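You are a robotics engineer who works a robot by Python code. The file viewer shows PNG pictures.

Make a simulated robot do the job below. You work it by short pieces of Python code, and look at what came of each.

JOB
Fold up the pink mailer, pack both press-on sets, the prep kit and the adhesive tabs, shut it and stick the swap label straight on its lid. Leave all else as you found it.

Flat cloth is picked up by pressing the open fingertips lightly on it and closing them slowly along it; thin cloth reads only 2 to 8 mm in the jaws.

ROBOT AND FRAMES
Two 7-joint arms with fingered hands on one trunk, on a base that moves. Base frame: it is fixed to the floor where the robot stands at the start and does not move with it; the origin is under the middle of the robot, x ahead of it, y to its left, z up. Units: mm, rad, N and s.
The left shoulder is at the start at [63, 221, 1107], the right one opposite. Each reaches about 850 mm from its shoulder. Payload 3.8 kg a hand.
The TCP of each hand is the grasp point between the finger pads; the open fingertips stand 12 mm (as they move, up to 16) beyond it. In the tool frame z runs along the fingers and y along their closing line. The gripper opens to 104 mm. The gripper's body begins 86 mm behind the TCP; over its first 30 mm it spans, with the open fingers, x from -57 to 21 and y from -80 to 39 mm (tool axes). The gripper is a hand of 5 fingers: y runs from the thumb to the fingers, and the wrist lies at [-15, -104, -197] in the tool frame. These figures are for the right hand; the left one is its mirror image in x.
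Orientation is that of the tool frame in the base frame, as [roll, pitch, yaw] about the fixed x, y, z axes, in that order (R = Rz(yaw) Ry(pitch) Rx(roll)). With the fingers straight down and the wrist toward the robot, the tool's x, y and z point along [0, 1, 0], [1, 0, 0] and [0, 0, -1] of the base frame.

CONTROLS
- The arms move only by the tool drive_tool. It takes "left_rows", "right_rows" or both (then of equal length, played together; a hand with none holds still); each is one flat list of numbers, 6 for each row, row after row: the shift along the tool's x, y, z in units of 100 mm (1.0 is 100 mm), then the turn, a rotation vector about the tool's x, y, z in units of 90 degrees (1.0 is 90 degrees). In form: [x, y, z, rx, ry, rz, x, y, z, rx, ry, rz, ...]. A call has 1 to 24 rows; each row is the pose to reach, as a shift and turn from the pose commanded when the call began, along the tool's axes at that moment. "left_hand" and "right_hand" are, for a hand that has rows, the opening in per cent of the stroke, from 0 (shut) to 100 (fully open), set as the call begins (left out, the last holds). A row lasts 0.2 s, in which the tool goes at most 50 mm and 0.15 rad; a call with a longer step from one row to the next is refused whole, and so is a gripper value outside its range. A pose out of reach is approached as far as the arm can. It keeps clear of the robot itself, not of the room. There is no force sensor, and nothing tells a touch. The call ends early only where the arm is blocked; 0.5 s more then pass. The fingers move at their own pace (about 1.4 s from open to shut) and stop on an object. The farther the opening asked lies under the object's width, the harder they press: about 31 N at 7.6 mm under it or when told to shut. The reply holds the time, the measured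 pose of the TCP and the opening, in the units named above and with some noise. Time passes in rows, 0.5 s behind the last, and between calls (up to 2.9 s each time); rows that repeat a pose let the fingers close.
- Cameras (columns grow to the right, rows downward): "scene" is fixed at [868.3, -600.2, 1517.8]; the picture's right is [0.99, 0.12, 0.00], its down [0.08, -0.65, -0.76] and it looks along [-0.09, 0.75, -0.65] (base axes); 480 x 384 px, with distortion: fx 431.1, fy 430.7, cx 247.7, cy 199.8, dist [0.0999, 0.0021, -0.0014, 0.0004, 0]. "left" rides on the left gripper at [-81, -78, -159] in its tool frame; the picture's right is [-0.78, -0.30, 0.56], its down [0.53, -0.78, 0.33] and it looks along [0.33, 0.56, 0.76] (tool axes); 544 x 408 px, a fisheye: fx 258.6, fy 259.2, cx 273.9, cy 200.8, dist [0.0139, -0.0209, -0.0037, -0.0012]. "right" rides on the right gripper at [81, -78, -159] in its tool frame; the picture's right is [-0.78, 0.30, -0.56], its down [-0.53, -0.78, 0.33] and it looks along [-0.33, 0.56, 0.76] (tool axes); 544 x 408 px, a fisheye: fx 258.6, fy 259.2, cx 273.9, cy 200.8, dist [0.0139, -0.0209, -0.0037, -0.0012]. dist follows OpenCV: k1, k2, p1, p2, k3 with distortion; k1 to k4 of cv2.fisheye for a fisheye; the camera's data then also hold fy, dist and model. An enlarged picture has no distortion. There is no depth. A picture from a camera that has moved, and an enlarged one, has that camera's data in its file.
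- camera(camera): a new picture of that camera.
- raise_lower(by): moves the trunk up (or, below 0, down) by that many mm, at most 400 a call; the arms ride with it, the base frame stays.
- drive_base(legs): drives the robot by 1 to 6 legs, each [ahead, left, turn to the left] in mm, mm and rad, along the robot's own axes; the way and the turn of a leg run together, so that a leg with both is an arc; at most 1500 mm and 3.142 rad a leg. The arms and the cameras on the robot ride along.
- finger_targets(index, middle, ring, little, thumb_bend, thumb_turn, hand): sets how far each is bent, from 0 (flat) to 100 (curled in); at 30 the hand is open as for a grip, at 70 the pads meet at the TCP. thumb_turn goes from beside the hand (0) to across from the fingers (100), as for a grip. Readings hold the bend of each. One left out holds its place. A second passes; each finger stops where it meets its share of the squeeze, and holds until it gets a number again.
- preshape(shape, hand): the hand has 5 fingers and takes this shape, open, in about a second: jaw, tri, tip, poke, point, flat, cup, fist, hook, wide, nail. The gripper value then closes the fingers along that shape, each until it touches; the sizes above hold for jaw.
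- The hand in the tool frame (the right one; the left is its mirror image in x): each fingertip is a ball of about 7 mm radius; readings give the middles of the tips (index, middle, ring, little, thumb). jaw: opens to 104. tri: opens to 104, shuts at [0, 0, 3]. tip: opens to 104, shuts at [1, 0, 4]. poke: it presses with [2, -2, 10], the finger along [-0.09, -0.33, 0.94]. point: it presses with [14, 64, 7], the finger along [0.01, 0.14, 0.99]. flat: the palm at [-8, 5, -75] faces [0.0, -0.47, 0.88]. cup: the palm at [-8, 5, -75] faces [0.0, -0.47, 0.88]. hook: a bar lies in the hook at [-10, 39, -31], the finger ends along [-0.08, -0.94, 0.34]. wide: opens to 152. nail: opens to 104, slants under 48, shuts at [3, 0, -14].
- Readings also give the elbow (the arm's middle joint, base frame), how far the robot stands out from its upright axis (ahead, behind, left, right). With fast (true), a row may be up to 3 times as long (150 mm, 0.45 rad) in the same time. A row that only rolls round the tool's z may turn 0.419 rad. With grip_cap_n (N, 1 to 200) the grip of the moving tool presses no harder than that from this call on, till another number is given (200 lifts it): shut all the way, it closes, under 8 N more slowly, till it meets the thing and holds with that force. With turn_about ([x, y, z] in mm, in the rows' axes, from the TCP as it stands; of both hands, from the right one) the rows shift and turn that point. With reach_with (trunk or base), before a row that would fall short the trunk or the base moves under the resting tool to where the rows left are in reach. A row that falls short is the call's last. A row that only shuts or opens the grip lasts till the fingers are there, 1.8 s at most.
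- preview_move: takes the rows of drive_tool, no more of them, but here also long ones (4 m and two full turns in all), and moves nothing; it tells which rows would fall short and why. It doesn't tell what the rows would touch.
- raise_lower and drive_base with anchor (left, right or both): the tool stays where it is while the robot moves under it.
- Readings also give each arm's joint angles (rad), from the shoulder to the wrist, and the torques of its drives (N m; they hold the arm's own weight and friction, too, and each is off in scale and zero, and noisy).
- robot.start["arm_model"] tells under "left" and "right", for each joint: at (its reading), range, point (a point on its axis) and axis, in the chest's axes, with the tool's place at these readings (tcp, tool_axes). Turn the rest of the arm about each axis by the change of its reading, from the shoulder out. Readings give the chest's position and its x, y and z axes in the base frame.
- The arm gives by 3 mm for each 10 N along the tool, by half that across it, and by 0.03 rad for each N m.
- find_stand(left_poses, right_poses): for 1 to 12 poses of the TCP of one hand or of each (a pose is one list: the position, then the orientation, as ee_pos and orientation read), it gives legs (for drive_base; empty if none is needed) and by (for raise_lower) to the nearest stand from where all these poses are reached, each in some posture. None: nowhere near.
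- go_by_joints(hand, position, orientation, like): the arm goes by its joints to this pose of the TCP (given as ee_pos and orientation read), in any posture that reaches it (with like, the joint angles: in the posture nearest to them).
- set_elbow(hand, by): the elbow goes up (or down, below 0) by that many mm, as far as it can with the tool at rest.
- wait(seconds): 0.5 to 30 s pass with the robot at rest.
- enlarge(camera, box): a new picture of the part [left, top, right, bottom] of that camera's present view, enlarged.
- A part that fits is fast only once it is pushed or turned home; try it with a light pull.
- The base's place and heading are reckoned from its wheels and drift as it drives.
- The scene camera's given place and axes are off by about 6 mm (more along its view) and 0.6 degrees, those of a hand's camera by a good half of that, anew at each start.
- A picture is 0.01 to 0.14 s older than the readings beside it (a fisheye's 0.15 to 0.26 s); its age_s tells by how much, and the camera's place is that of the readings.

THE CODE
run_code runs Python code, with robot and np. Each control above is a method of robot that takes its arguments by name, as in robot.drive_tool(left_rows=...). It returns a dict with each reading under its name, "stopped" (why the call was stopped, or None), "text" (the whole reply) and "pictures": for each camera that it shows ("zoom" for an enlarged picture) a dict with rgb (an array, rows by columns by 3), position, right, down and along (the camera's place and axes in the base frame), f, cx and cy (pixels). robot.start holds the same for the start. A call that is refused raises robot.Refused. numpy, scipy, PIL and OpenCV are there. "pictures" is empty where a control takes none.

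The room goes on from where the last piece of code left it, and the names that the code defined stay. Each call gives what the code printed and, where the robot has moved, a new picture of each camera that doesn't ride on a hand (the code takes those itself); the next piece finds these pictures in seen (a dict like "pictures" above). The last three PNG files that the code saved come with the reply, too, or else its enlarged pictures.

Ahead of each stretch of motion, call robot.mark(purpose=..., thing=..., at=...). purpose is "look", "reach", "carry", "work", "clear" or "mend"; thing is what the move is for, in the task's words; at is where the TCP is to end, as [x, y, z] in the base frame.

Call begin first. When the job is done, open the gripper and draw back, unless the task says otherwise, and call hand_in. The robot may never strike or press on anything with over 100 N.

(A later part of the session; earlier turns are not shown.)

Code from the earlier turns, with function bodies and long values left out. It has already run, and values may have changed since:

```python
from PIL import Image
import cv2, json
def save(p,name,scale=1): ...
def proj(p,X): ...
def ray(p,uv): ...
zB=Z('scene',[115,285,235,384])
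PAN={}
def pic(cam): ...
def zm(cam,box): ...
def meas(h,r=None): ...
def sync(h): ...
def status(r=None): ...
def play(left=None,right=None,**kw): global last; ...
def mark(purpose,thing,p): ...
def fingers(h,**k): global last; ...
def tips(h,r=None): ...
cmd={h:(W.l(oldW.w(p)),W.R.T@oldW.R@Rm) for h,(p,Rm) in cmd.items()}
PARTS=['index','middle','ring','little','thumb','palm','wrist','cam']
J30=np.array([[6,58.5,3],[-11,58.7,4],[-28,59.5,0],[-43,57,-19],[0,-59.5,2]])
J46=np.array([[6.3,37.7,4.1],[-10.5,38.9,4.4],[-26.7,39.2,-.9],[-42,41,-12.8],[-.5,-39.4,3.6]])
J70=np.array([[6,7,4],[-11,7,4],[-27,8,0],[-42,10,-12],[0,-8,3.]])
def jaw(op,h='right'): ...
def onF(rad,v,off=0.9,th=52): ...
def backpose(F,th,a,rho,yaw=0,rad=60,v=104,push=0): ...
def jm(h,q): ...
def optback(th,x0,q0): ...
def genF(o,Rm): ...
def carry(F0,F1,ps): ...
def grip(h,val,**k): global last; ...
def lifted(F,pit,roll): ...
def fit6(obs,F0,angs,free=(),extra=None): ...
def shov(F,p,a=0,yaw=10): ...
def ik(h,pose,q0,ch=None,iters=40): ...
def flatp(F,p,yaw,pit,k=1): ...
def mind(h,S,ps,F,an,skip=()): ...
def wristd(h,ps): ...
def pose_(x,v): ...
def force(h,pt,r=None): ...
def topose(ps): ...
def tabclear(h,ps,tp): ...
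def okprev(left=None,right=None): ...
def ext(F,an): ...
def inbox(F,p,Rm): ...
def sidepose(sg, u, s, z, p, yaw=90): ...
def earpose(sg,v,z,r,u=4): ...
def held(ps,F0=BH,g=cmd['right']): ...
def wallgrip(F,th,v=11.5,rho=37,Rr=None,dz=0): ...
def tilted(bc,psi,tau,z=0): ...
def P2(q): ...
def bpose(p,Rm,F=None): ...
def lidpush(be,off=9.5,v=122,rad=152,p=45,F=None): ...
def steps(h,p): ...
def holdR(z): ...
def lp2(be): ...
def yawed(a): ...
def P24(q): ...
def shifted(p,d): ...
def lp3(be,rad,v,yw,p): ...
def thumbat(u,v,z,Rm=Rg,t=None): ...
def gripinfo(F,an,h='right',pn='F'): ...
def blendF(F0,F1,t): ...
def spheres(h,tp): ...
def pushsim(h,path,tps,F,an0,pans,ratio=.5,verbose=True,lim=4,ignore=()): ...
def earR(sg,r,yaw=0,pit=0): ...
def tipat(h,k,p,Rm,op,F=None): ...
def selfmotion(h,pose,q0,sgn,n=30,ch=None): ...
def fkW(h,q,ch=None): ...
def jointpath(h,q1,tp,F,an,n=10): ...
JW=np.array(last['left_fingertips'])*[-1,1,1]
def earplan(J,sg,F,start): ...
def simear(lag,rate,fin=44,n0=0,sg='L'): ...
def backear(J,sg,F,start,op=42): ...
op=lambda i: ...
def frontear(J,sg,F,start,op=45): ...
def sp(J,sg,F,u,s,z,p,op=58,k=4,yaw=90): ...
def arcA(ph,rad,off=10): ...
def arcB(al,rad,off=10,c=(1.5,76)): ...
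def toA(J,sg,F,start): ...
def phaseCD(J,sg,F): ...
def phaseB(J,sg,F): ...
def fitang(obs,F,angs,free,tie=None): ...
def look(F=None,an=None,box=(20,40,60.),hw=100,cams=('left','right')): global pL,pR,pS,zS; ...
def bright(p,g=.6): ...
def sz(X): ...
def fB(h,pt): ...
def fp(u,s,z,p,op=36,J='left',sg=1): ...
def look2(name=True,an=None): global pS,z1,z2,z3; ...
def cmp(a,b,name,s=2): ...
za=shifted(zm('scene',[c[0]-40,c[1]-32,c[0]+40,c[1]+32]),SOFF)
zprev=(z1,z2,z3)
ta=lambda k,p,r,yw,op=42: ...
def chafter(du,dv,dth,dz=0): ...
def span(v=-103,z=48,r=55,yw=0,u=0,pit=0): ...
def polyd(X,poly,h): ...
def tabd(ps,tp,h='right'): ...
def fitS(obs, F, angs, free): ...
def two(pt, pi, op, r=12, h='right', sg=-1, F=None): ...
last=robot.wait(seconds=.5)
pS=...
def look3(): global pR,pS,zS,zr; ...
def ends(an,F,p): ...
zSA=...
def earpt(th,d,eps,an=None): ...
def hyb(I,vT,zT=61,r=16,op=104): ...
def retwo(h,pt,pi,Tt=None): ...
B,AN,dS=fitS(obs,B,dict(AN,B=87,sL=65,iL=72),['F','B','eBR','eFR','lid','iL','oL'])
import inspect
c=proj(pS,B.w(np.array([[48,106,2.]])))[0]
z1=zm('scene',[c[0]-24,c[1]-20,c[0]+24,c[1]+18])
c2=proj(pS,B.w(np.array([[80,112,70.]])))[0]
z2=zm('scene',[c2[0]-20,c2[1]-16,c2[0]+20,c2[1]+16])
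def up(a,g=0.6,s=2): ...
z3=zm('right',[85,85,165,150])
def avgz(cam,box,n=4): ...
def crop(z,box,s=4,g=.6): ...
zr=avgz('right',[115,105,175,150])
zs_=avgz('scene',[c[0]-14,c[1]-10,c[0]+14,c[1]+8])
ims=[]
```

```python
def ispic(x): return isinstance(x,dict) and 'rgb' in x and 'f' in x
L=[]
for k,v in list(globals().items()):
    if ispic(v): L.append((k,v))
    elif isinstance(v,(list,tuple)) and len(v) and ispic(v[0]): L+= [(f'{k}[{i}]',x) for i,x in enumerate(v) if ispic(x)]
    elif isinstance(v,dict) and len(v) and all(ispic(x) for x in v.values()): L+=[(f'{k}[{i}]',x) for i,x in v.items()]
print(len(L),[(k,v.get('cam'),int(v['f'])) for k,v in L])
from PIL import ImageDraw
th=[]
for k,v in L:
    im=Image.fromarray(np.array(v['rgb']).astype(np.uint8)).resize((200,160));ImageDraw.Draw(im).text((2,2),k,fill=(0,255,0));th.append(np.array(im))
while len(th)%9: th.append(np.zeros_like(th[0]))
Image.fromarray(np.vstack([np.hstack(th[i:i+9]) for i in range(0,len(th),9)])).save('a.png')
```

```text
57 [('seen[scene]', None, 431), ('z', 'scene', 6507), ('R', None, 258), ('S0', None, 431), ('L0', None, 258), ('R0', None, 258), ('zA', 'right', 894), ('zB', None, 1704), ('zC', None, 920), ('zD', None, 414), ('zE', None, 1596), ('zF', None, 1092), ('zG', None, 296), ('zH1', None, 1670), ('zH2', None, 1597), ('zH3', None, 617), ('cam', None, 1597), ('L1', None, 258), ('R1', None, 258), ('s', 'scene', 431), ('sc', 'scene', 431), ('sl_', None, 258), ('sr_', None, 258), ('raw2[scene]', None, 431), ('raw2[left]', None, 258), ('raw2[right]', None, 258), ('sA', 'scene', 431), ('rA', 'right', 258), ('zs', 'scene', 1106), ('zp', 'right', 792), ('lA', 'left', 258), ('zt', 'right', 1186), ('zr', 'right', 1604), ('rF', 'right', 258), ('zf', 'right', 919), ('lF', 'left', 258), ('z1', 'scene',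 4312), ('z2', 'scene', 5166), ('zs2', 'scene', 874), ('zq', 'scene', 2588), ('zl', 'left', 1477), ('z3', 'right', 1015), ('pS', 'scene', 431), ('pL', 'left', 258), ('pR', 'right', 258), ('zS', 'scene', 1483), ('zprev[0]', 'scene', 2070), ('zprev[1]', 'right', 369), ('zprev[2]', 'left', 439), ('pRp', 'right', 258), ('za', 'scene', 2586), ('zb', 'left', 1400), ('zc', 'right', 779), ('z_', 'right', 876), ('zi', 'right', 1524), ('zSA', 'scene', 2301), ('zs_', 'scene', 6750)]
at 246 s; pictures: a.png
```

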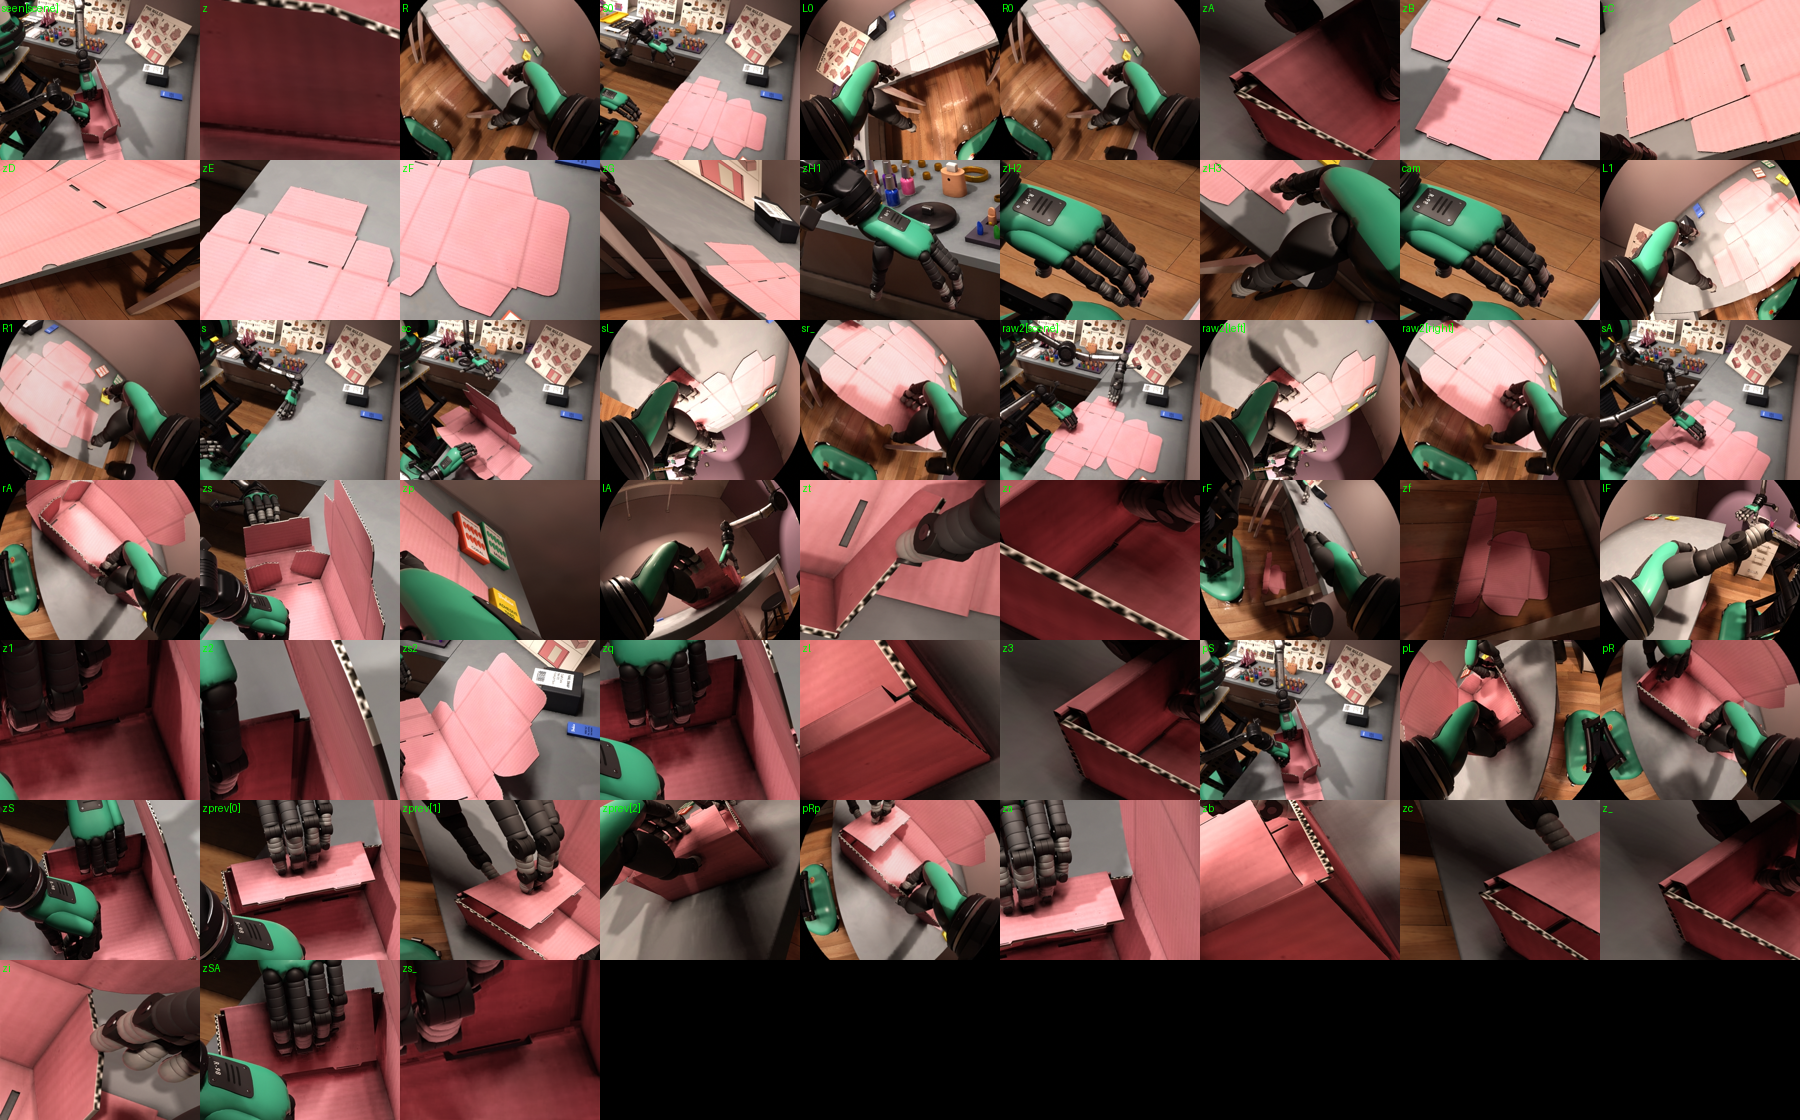

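```python
a=crop(za,[60,240,320,350],5,.8);b=crop(zprev[0],[80,170,440,290],4,.8)
Image.fromarray(a).save('a.png');Image.fromarray(b).save('b.png')
Image.fromarray(np.vstack([crop(zSA,[160,180,460,300],5,.6),crop(zB,[0,264,300,384],5,.9)])).save('c.png')
```

```text
at 246 s; pictures: a.png, b.png, c.png
```

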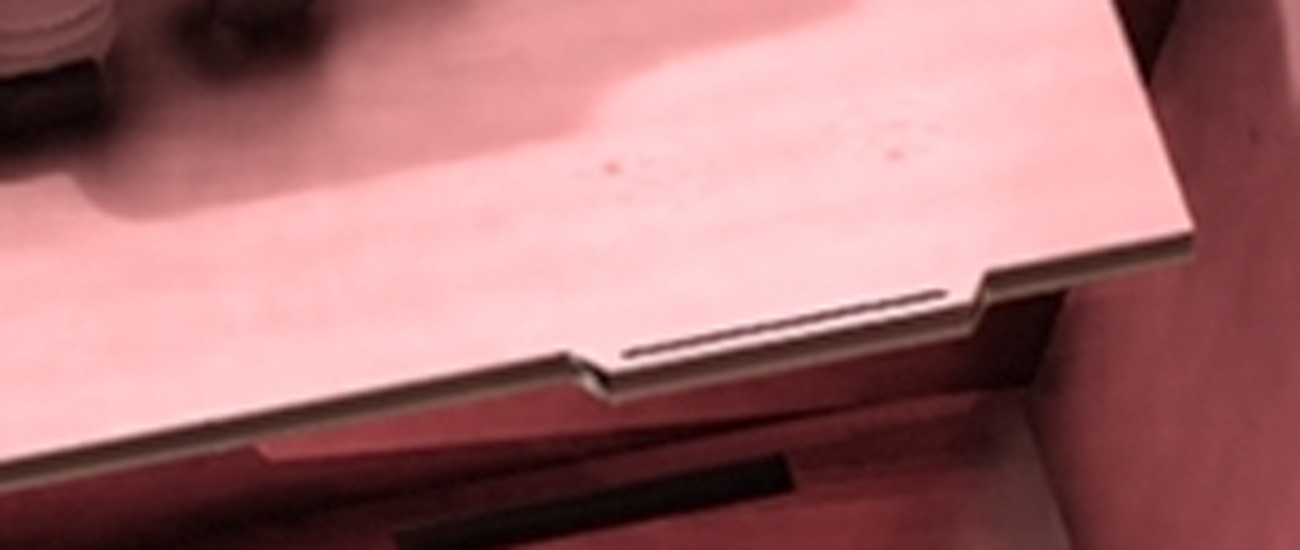

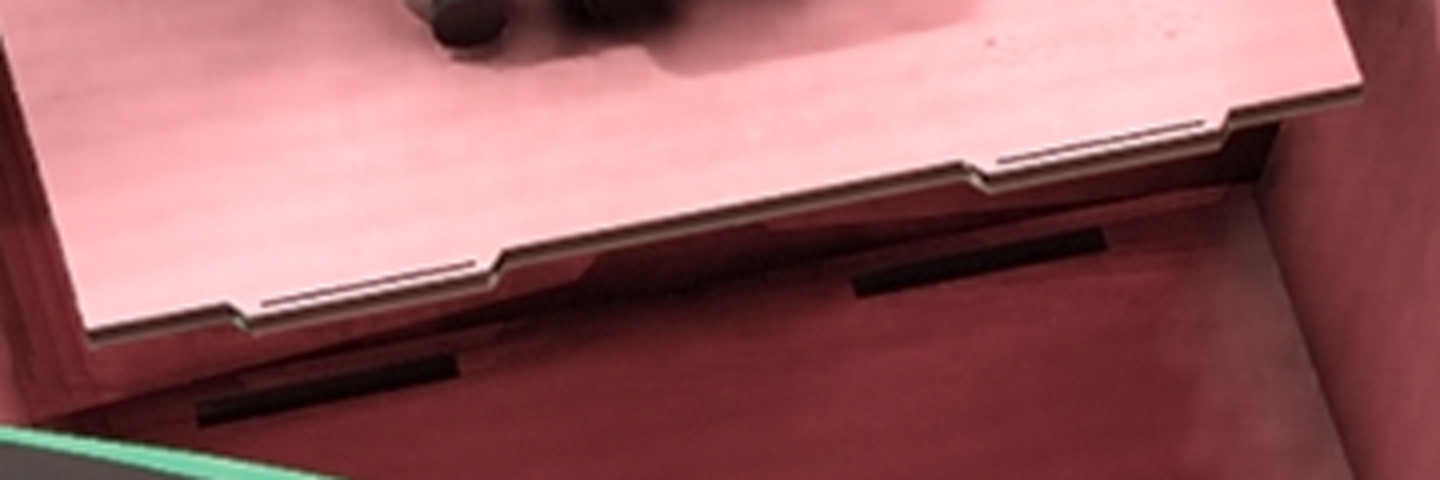

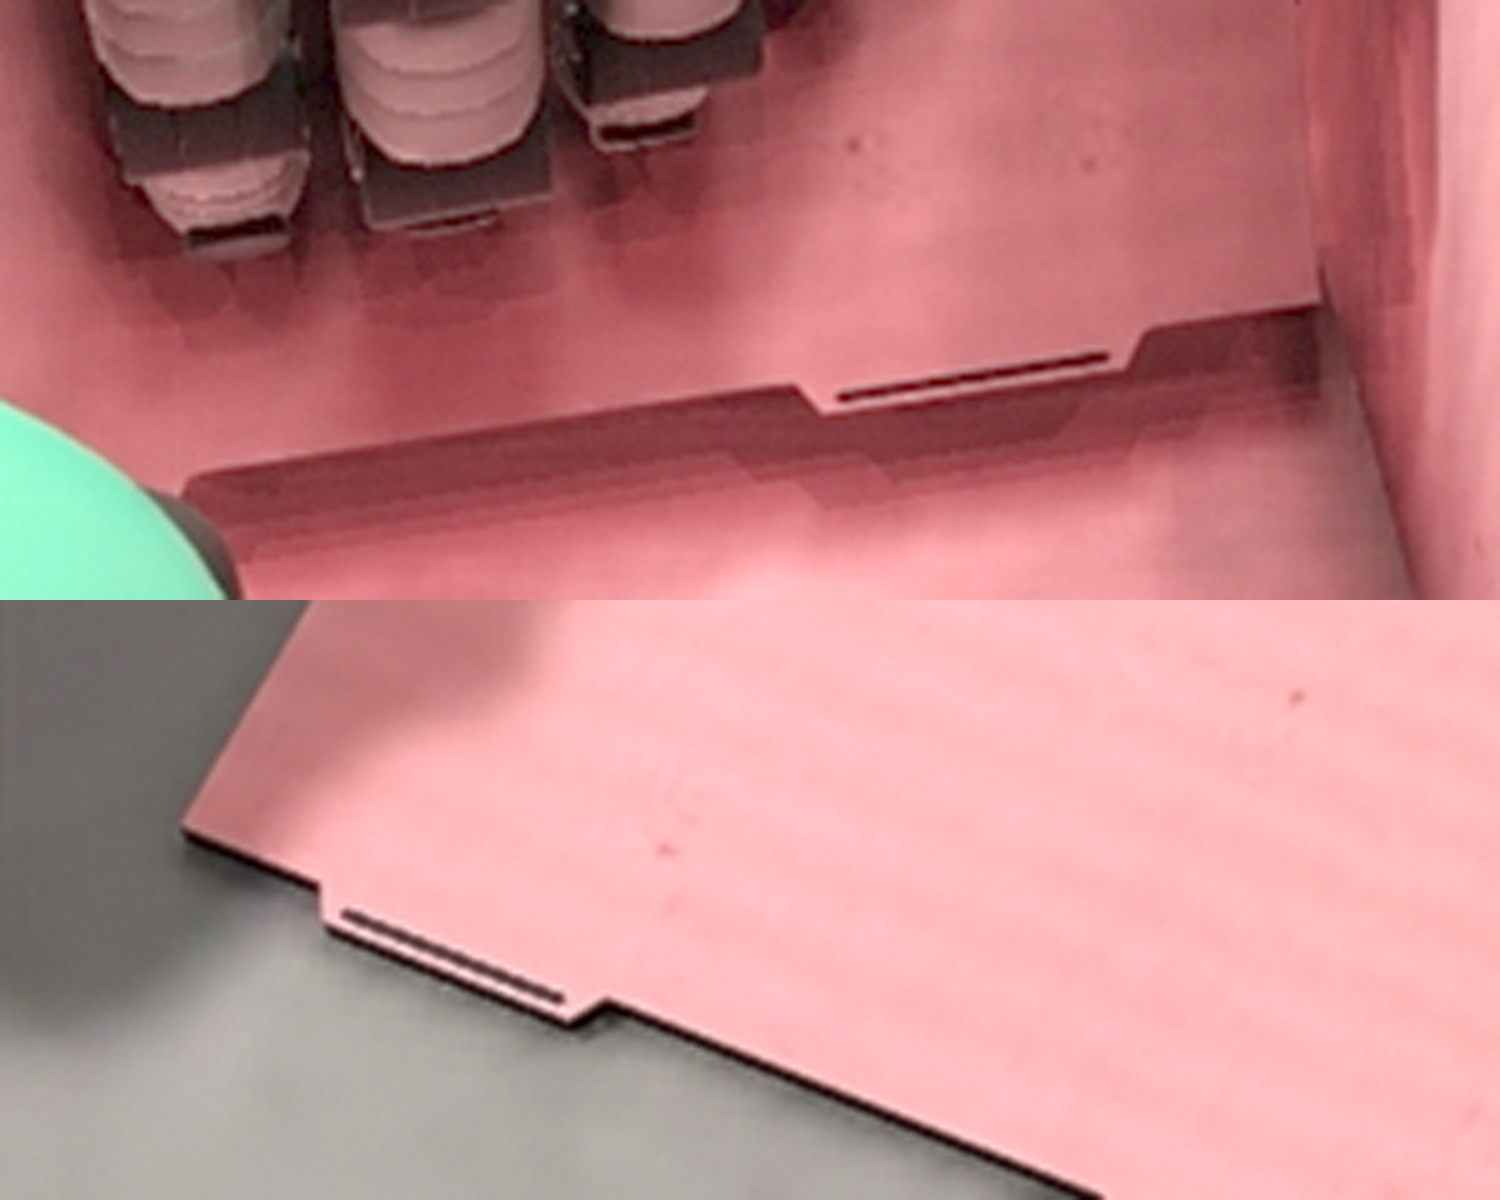

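```python
def tabpics(name='a.png'):
    global zr,zs_,z3
    zr=avgz('right',[115,105,175,150],2);zs_=avgz('scene',[c[0]-14,c[1]-10,c[0]+14,c[1]+8],2);z3=zm('right',[85,85,165,150])
    a=crop(zr,[150,120,420,370],3);b=crop(zs_,[80,100,400,288],3);d=crop(z3,[120,180,320,368],3)
    a=cv2.resize(a,(int(a.shape[1]*564/a.shape[0]),564))
    Image.fromarray(np.hstack([a,b,d])).save(name)
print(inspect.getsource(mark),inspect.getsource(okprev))
tabpics('a.png')
pth=[sp('left',1,B,-10,-10.2,z_,-5,10) for z_ in (26,23)]
print(steps('left',pth),B.l(cmd['left'][0]),B.l(pth[-1][0]))
mark('work','pink mailer: press the left wall tabs into their slots',pth[-1][0])
play(left=pth);status();print(fB('left',meas('left')[0]),sz(tips('left')))
tabpics('b.png')
```

```text
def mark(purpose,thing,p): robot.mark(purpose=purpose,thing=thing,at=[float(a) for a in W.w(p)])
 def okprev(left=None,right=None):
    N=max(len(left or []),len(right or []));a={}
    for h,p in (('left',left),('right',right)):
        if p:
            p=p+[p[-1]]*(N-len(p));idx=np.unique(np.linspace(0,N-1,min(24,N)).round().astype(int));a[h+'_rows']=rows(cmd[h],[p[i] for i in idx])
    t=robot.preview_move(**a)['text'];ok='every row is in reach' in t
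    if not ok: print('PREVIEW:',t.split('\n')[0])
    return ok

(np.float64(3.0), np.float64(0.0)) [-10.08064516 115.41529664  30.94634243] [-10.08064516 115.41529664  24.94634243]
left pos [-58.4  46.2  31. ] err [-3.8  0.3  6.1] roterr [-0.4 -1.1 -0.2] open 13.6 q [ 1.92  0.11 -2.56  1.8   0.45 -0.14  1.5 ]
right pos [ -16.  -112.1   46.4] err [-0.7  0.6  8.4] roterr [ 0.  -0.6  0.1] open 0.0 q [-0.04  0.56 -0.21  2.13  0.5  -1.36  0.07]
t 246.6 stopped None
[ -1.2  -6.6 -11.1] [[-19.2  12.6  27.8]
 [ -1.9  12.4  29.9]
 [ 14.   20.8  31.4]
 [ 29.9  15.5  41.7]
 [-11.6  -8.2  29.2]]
at 247 s; pictures: scene
```

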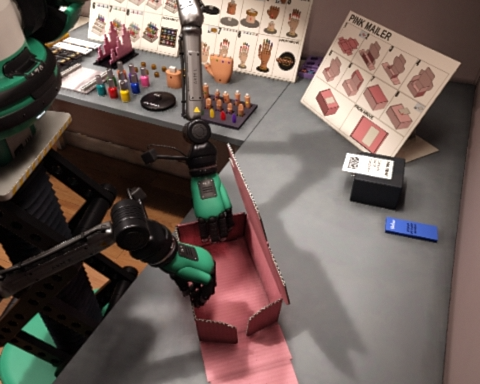

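```python
Image.fromarray(np.vstack([np.array(Image.open('a.png')),np.array(Image.open('b.png'))])).save('c.png')
```

```text
at 247 s; pictures: none, as the robot has not moved
```

View c.png

```text
The path c.png is not an absolute path, it should start with `/`. Maybe you meant /c.png?
```

```python
import os;print(os.getcwd(),os.listdir('.')[:30])
Image.fromarray(np.vstack([np.array(Image.open('a.png')),np.array(Image.open('b.png'))])).save('cmp1.png')
```

```text
/workdir/runs/start0 ['now.json', '.link', 'r.png', 't.png', '.new', 'a.png', '.mark', 'c.png', 's.png', 'sc.png', '.shown', 'l.png', 'card.png', 'printed.txt', 'pics', 'b.png']
at 247 s; pictures: none, as the robot has not moved
```

View /workdir/runs/start0/cmp1.png

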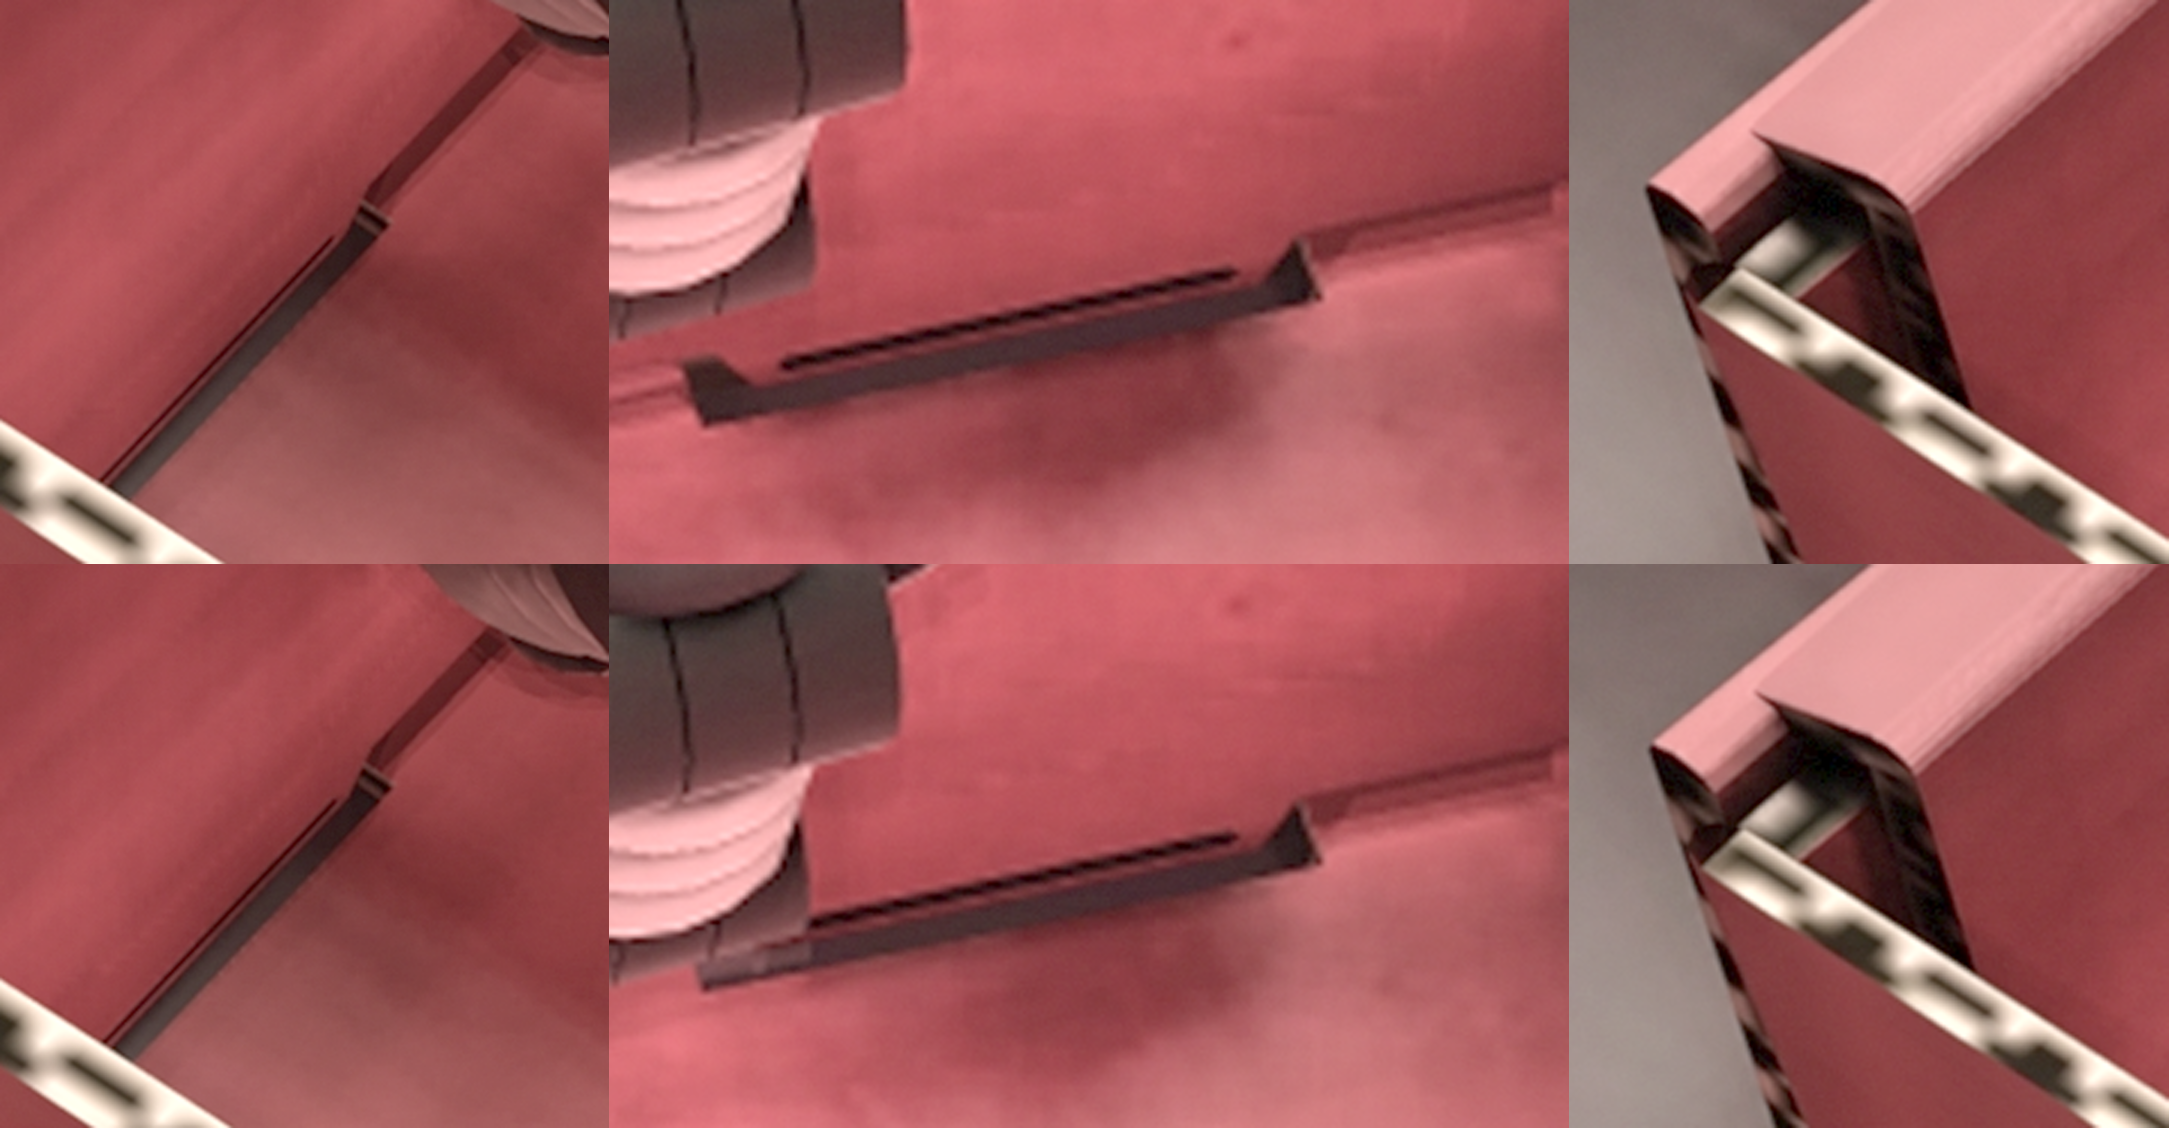

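```python
mark('work','pink mailer: ease the pinch so that the left tabs drop into their slots',cmd['left'][0])
print(last['left_bend'])
fingers('left',index=66,middle=65,little=64)
status();print(fB('left',meas('left')[0]),sz(tips('left')))
tabpics('b.png')
```

```text
[69.0, 68.0, 61.0, 67.0, 67.0, 100.0]
[65.0, 64.0, 61.0, 64.0, 68.0, 100.0] [[-6.4, 16.2, 1.9], [11.1, 16.6, 1.3], [27.0, 20.1, -1.5], [43.0, 18.1, -11.3], [0.2, -11.0, 2.5]] None
left pos [-58.8  45.6  26.8] err [-4.2 -0.3  1.9] roterr [-0.3 -1.  -0.4] open 13.0 q [ 1.91  0.11 -2.56  1.79  0.45 -0.14  1.5 ]
right pos [ -16.  -112.2   46.4] err [-0.7  0.5  8.4] roterr [ 0.1 -0.5  0.1] open 0.0 q [-0.04  0.56 -0.21  2.13  0.5  -1.36  0.07]
t 247.6 stopped None
[-0.3 -2.9 -4.3] [[-20.   16.7  23.7]
 [ -2.5  17.3  24.4]
 [ 13.3  21.1  27.1]
 [ 29.2  19.9  37.2]
 [-13.3 -10.4  25.1]]
at 248 s; pictures: scene
```

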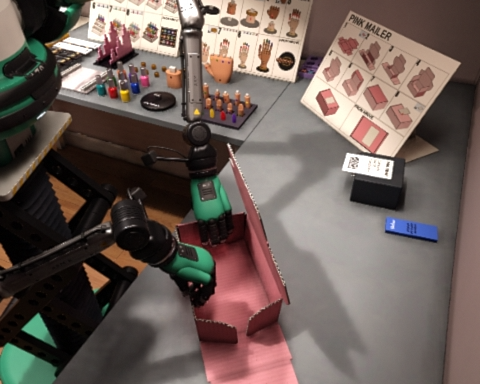

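View /workdir/runs/start0/b.png

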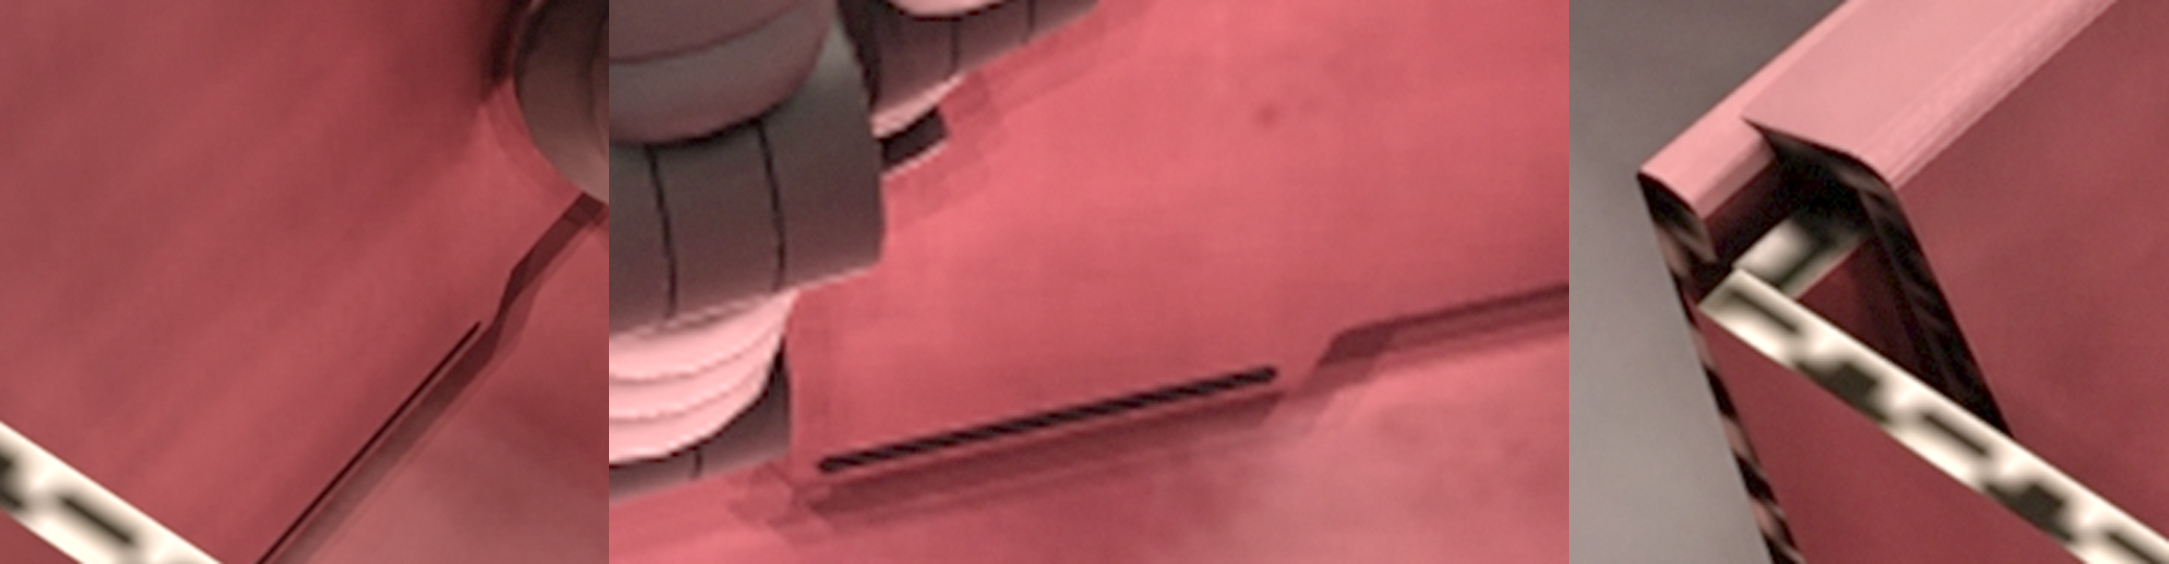

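```python
z2b=avgz('scene',[c2[0]-20,c2[1]-16,c2[0]+20,c2[1]+16],2)
Image.fromarray(np.hstack([crop(z2,[120,100,360,300],4),crop(z2b,[120,100,360,300],4)])).save('a.png')
pL=pic('left');save(bright(pL),'l.png',2)
q=proj(pL,B.w(np.array([[70,114,73.],[-70,114,73.]])));print(q)
zl=avgz('left',[q[1][0]-45,q[1][1]-45,q[1][0]+45,q[1][1]+45],2);Image.fromarray(crop(zl,[0,0,544,544],2)).save('b.png')
```

```text
[[161.14341554 287.30589291]
 [312.30281197 184.95299028]]
at 248 s; pictures: a.png, l.png, b.png
```

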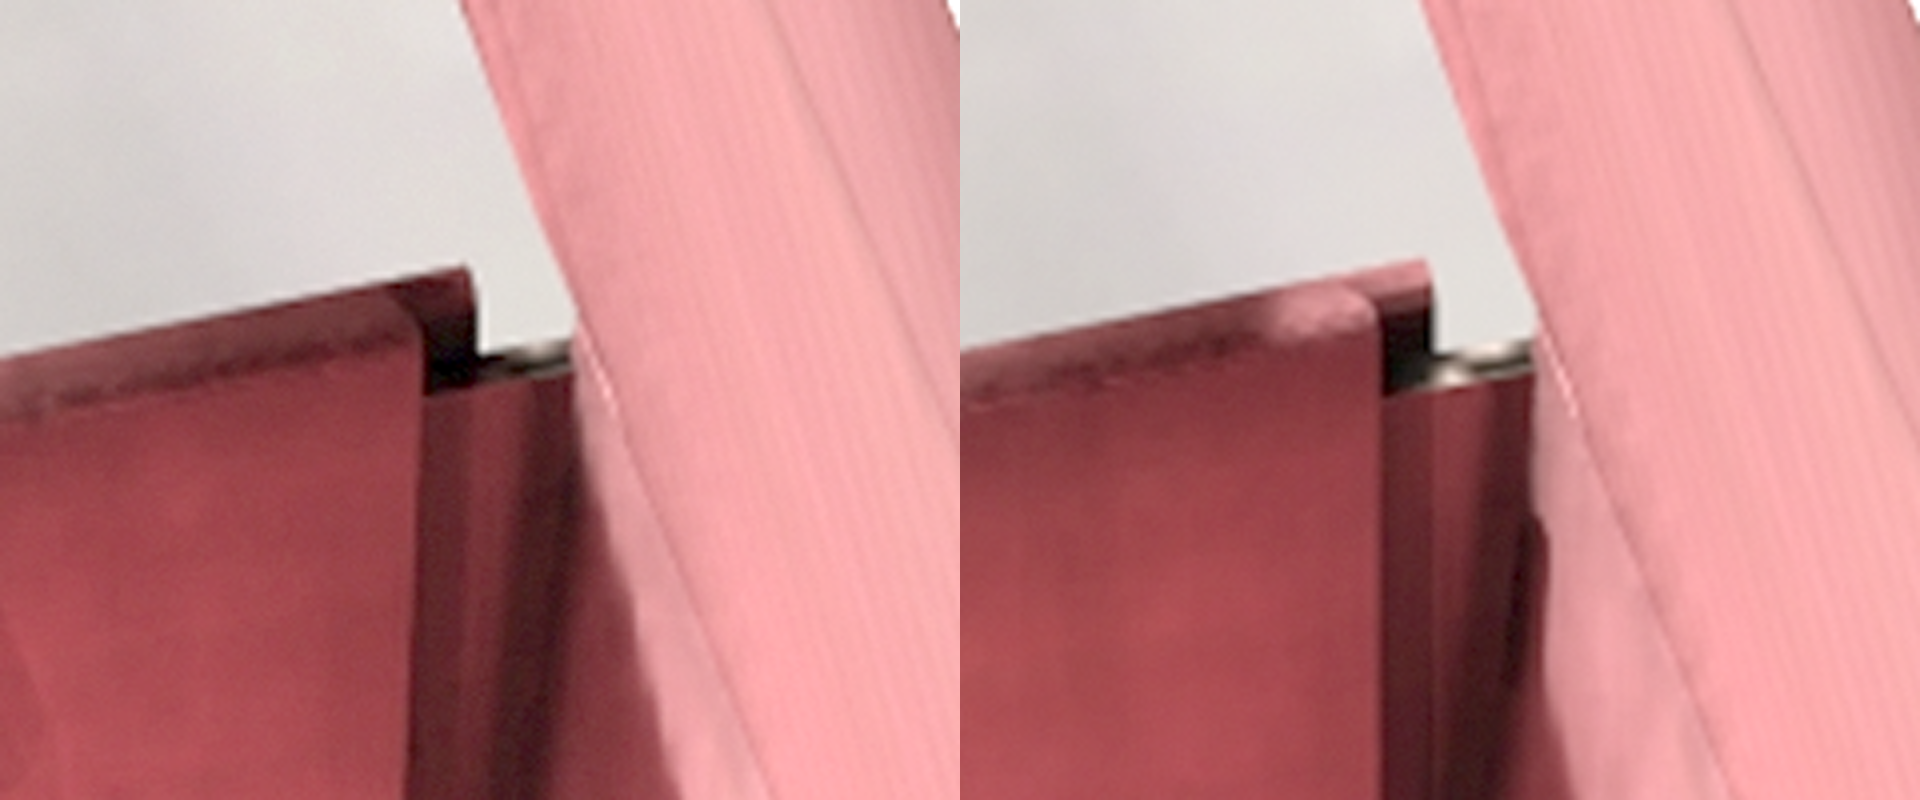

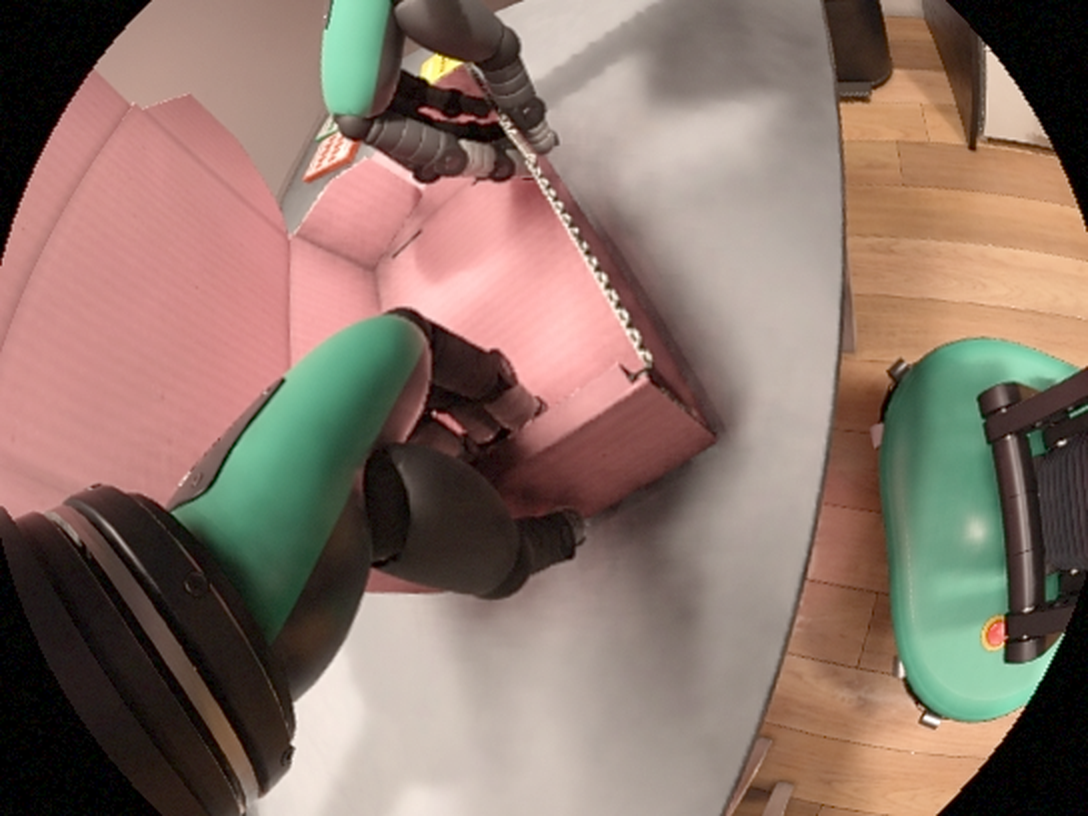

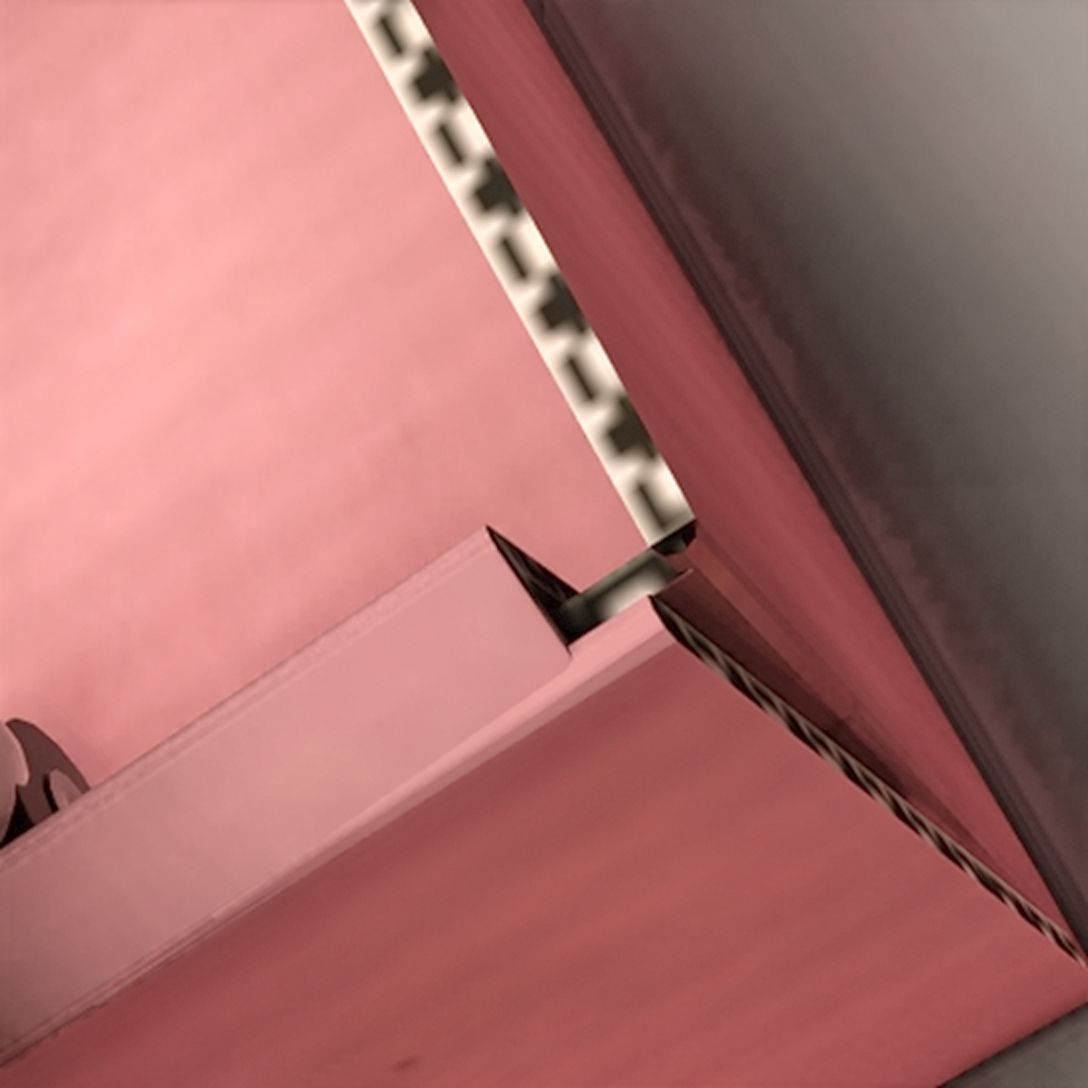

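```python
print(J70,J46,J30,JW,PARTS)
zl=zm('left',[150,0,300,112]);Image.fromarray(crop(zl,[0,0,544,544],2)).save('a.png')
zr2=zm('right',[100,0,270,125]);Image.fromarray(crop(zr2,[0,0,544,544],2)).save('b.png')
```

```text
[[  6.   7.   4.]
 [-11.   7.   4.]
 [-27.   8.   0.]
 [-42.  10. -12.]
 [  0.  -8.   3.]] [[  6.3  37.7   4.1]
 [-10.5  38.9   4.4]
 [-26.7  39.2  -0.9]
 [-42.   41.  -12.8]
 [ -0.5 -39.4   3.6]] [[  6.   58.5   3. ]
 [-11.   58.7   4. ]
 [-28.   59.5   0. ]
 [-43.   57.  -19. ]
 [  0.  -59.5   2. ]] [[  6.1  82.2 -14.5]
 [-10.5  81.3 -12. ]
 [-28.4  80.7 -15.5]
 [-44.6  75.7 -35.2]
 [ -0.1 -83.  -13.8]] ['index', 'middle', 'ring', 'little', 'thumb', 'palm', 'wrist', 'cam']
at 248 s; pictures: a.png, b.png
```

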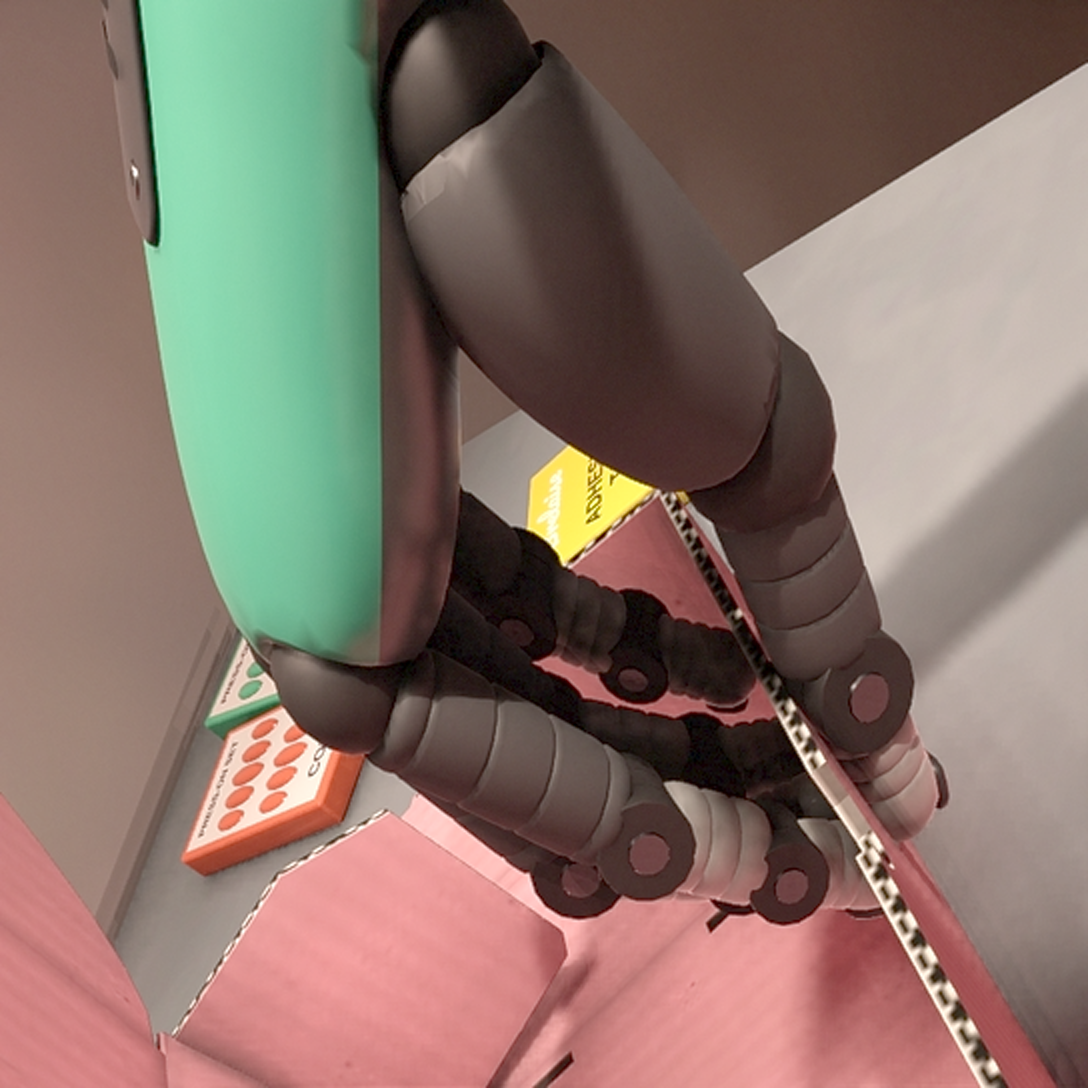

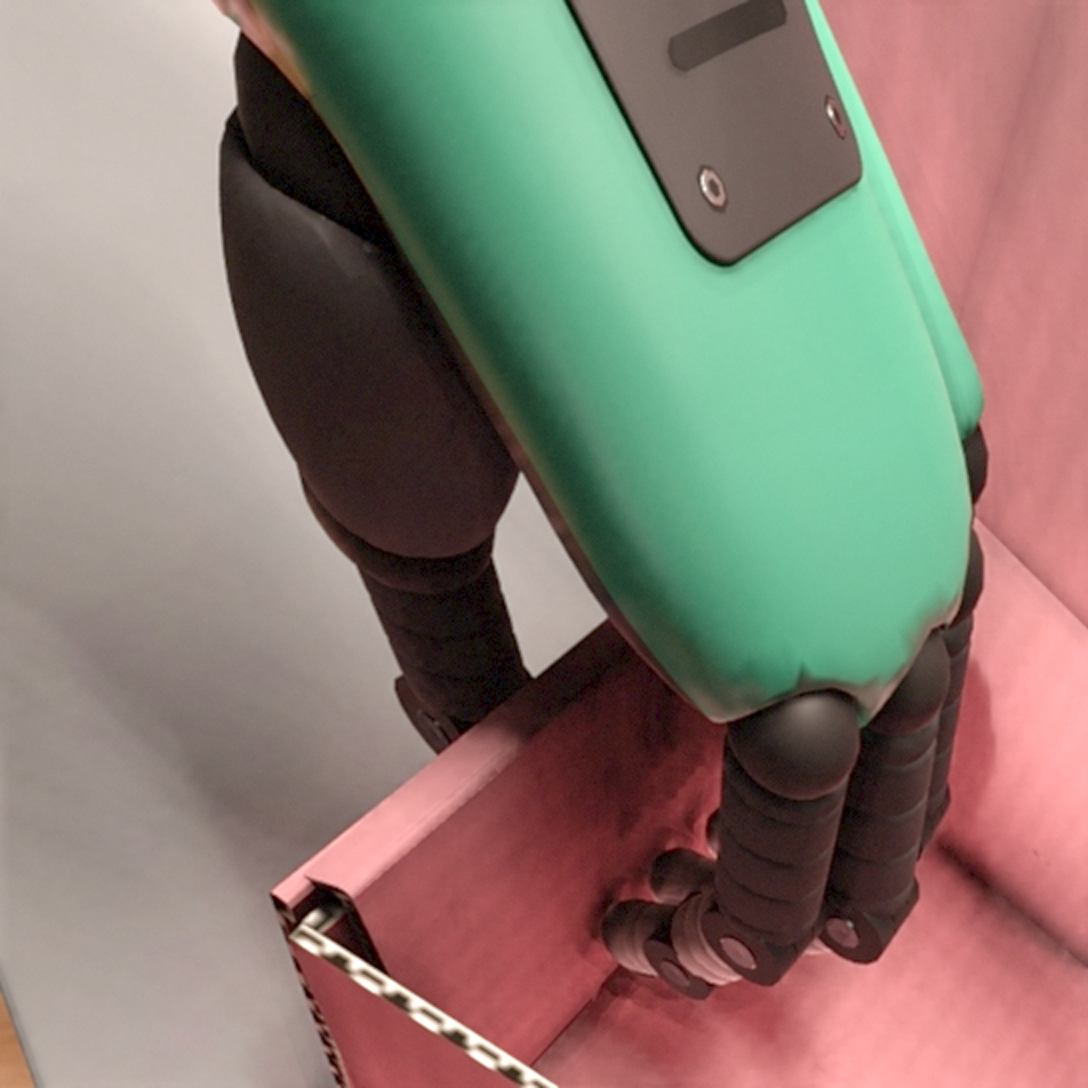

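```python
pr,Rr_=meas('right')
def ontool(p,q,x,pose):
    d=ray(p,np.array(q,float));o=(p['position']-pose[0])@pose[1];d=d@pose[1];return o+d*((x-o[0])/d[...,0])[...,None]
pts={'iMCP':((335,695),6),'iPIP':((648,853),13),'iDIP':((790,886),13),'mPIP':((582,880),-3),'lPIP':((514,633),-36),'lDIP':((630,680),-36),'ltip':((730,685),-42),'tIP':((870,698),8),'ttip':((900,800),0.6),'tMCP':((775,420),2),'palm1':((460,350),0),'palm2':((458,500),0),'palm3':((445,600),0),'palm4':((420,650),6),'then1':((460,350),3),'then2':((550,430),3),'then3':((680,490),3),'tb':((480,80),3)}
for k,(q,x) in pts.items(): print(k,ontool(zl,(np.array(q)+.5)/2-.5,x,(pr,Rr_)).round(1))
print(last['right_fingertips'],(zl['position']-pr)@Rr_)
```

```text
iMCP [  6.   31.3 -76.6]
iPIP [ 13.   22.2 -31.9]
iDIP [13.  13.1 -9.2]
mPIP [ -3.   37.2 -29.8]
lPIP [-36.   20.2 -46.3]
lDIP [-36.   14.3 -26.8]
ltip [-42.    5.2  -9. ]
tIP [  8.  -15.5 -15.6]
ttip [ 0.6 -6.3  4.7]
tMCP [  2.  -31.4 -47.3]
palm1 [  0.  -10.8 -81.4]
palm2 [  0.    2.7 -73.7]
palm3 [  0.   13.8 -69.1]
palm4 [  6.   19.6 -70.6]
then1 [  3.  -11.2 -82.2]
then2 [  3.  -11.6 -69.7]
then3 [  3.  -17.2 -52.8]
tb [  3.  -32.4 -92.3]
[[4.9, 5.8, 3.3], [-11.4, 6.8, 1.6], [-27.9, 6.9, 0.5], [-42.1, 5.1, -12.6], [-0.1, -5.3, 3.2]] [ 214.23391373  -39.46740396 -138.93706617]
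at 248 s; pictures: none, as the robot has not moved
```

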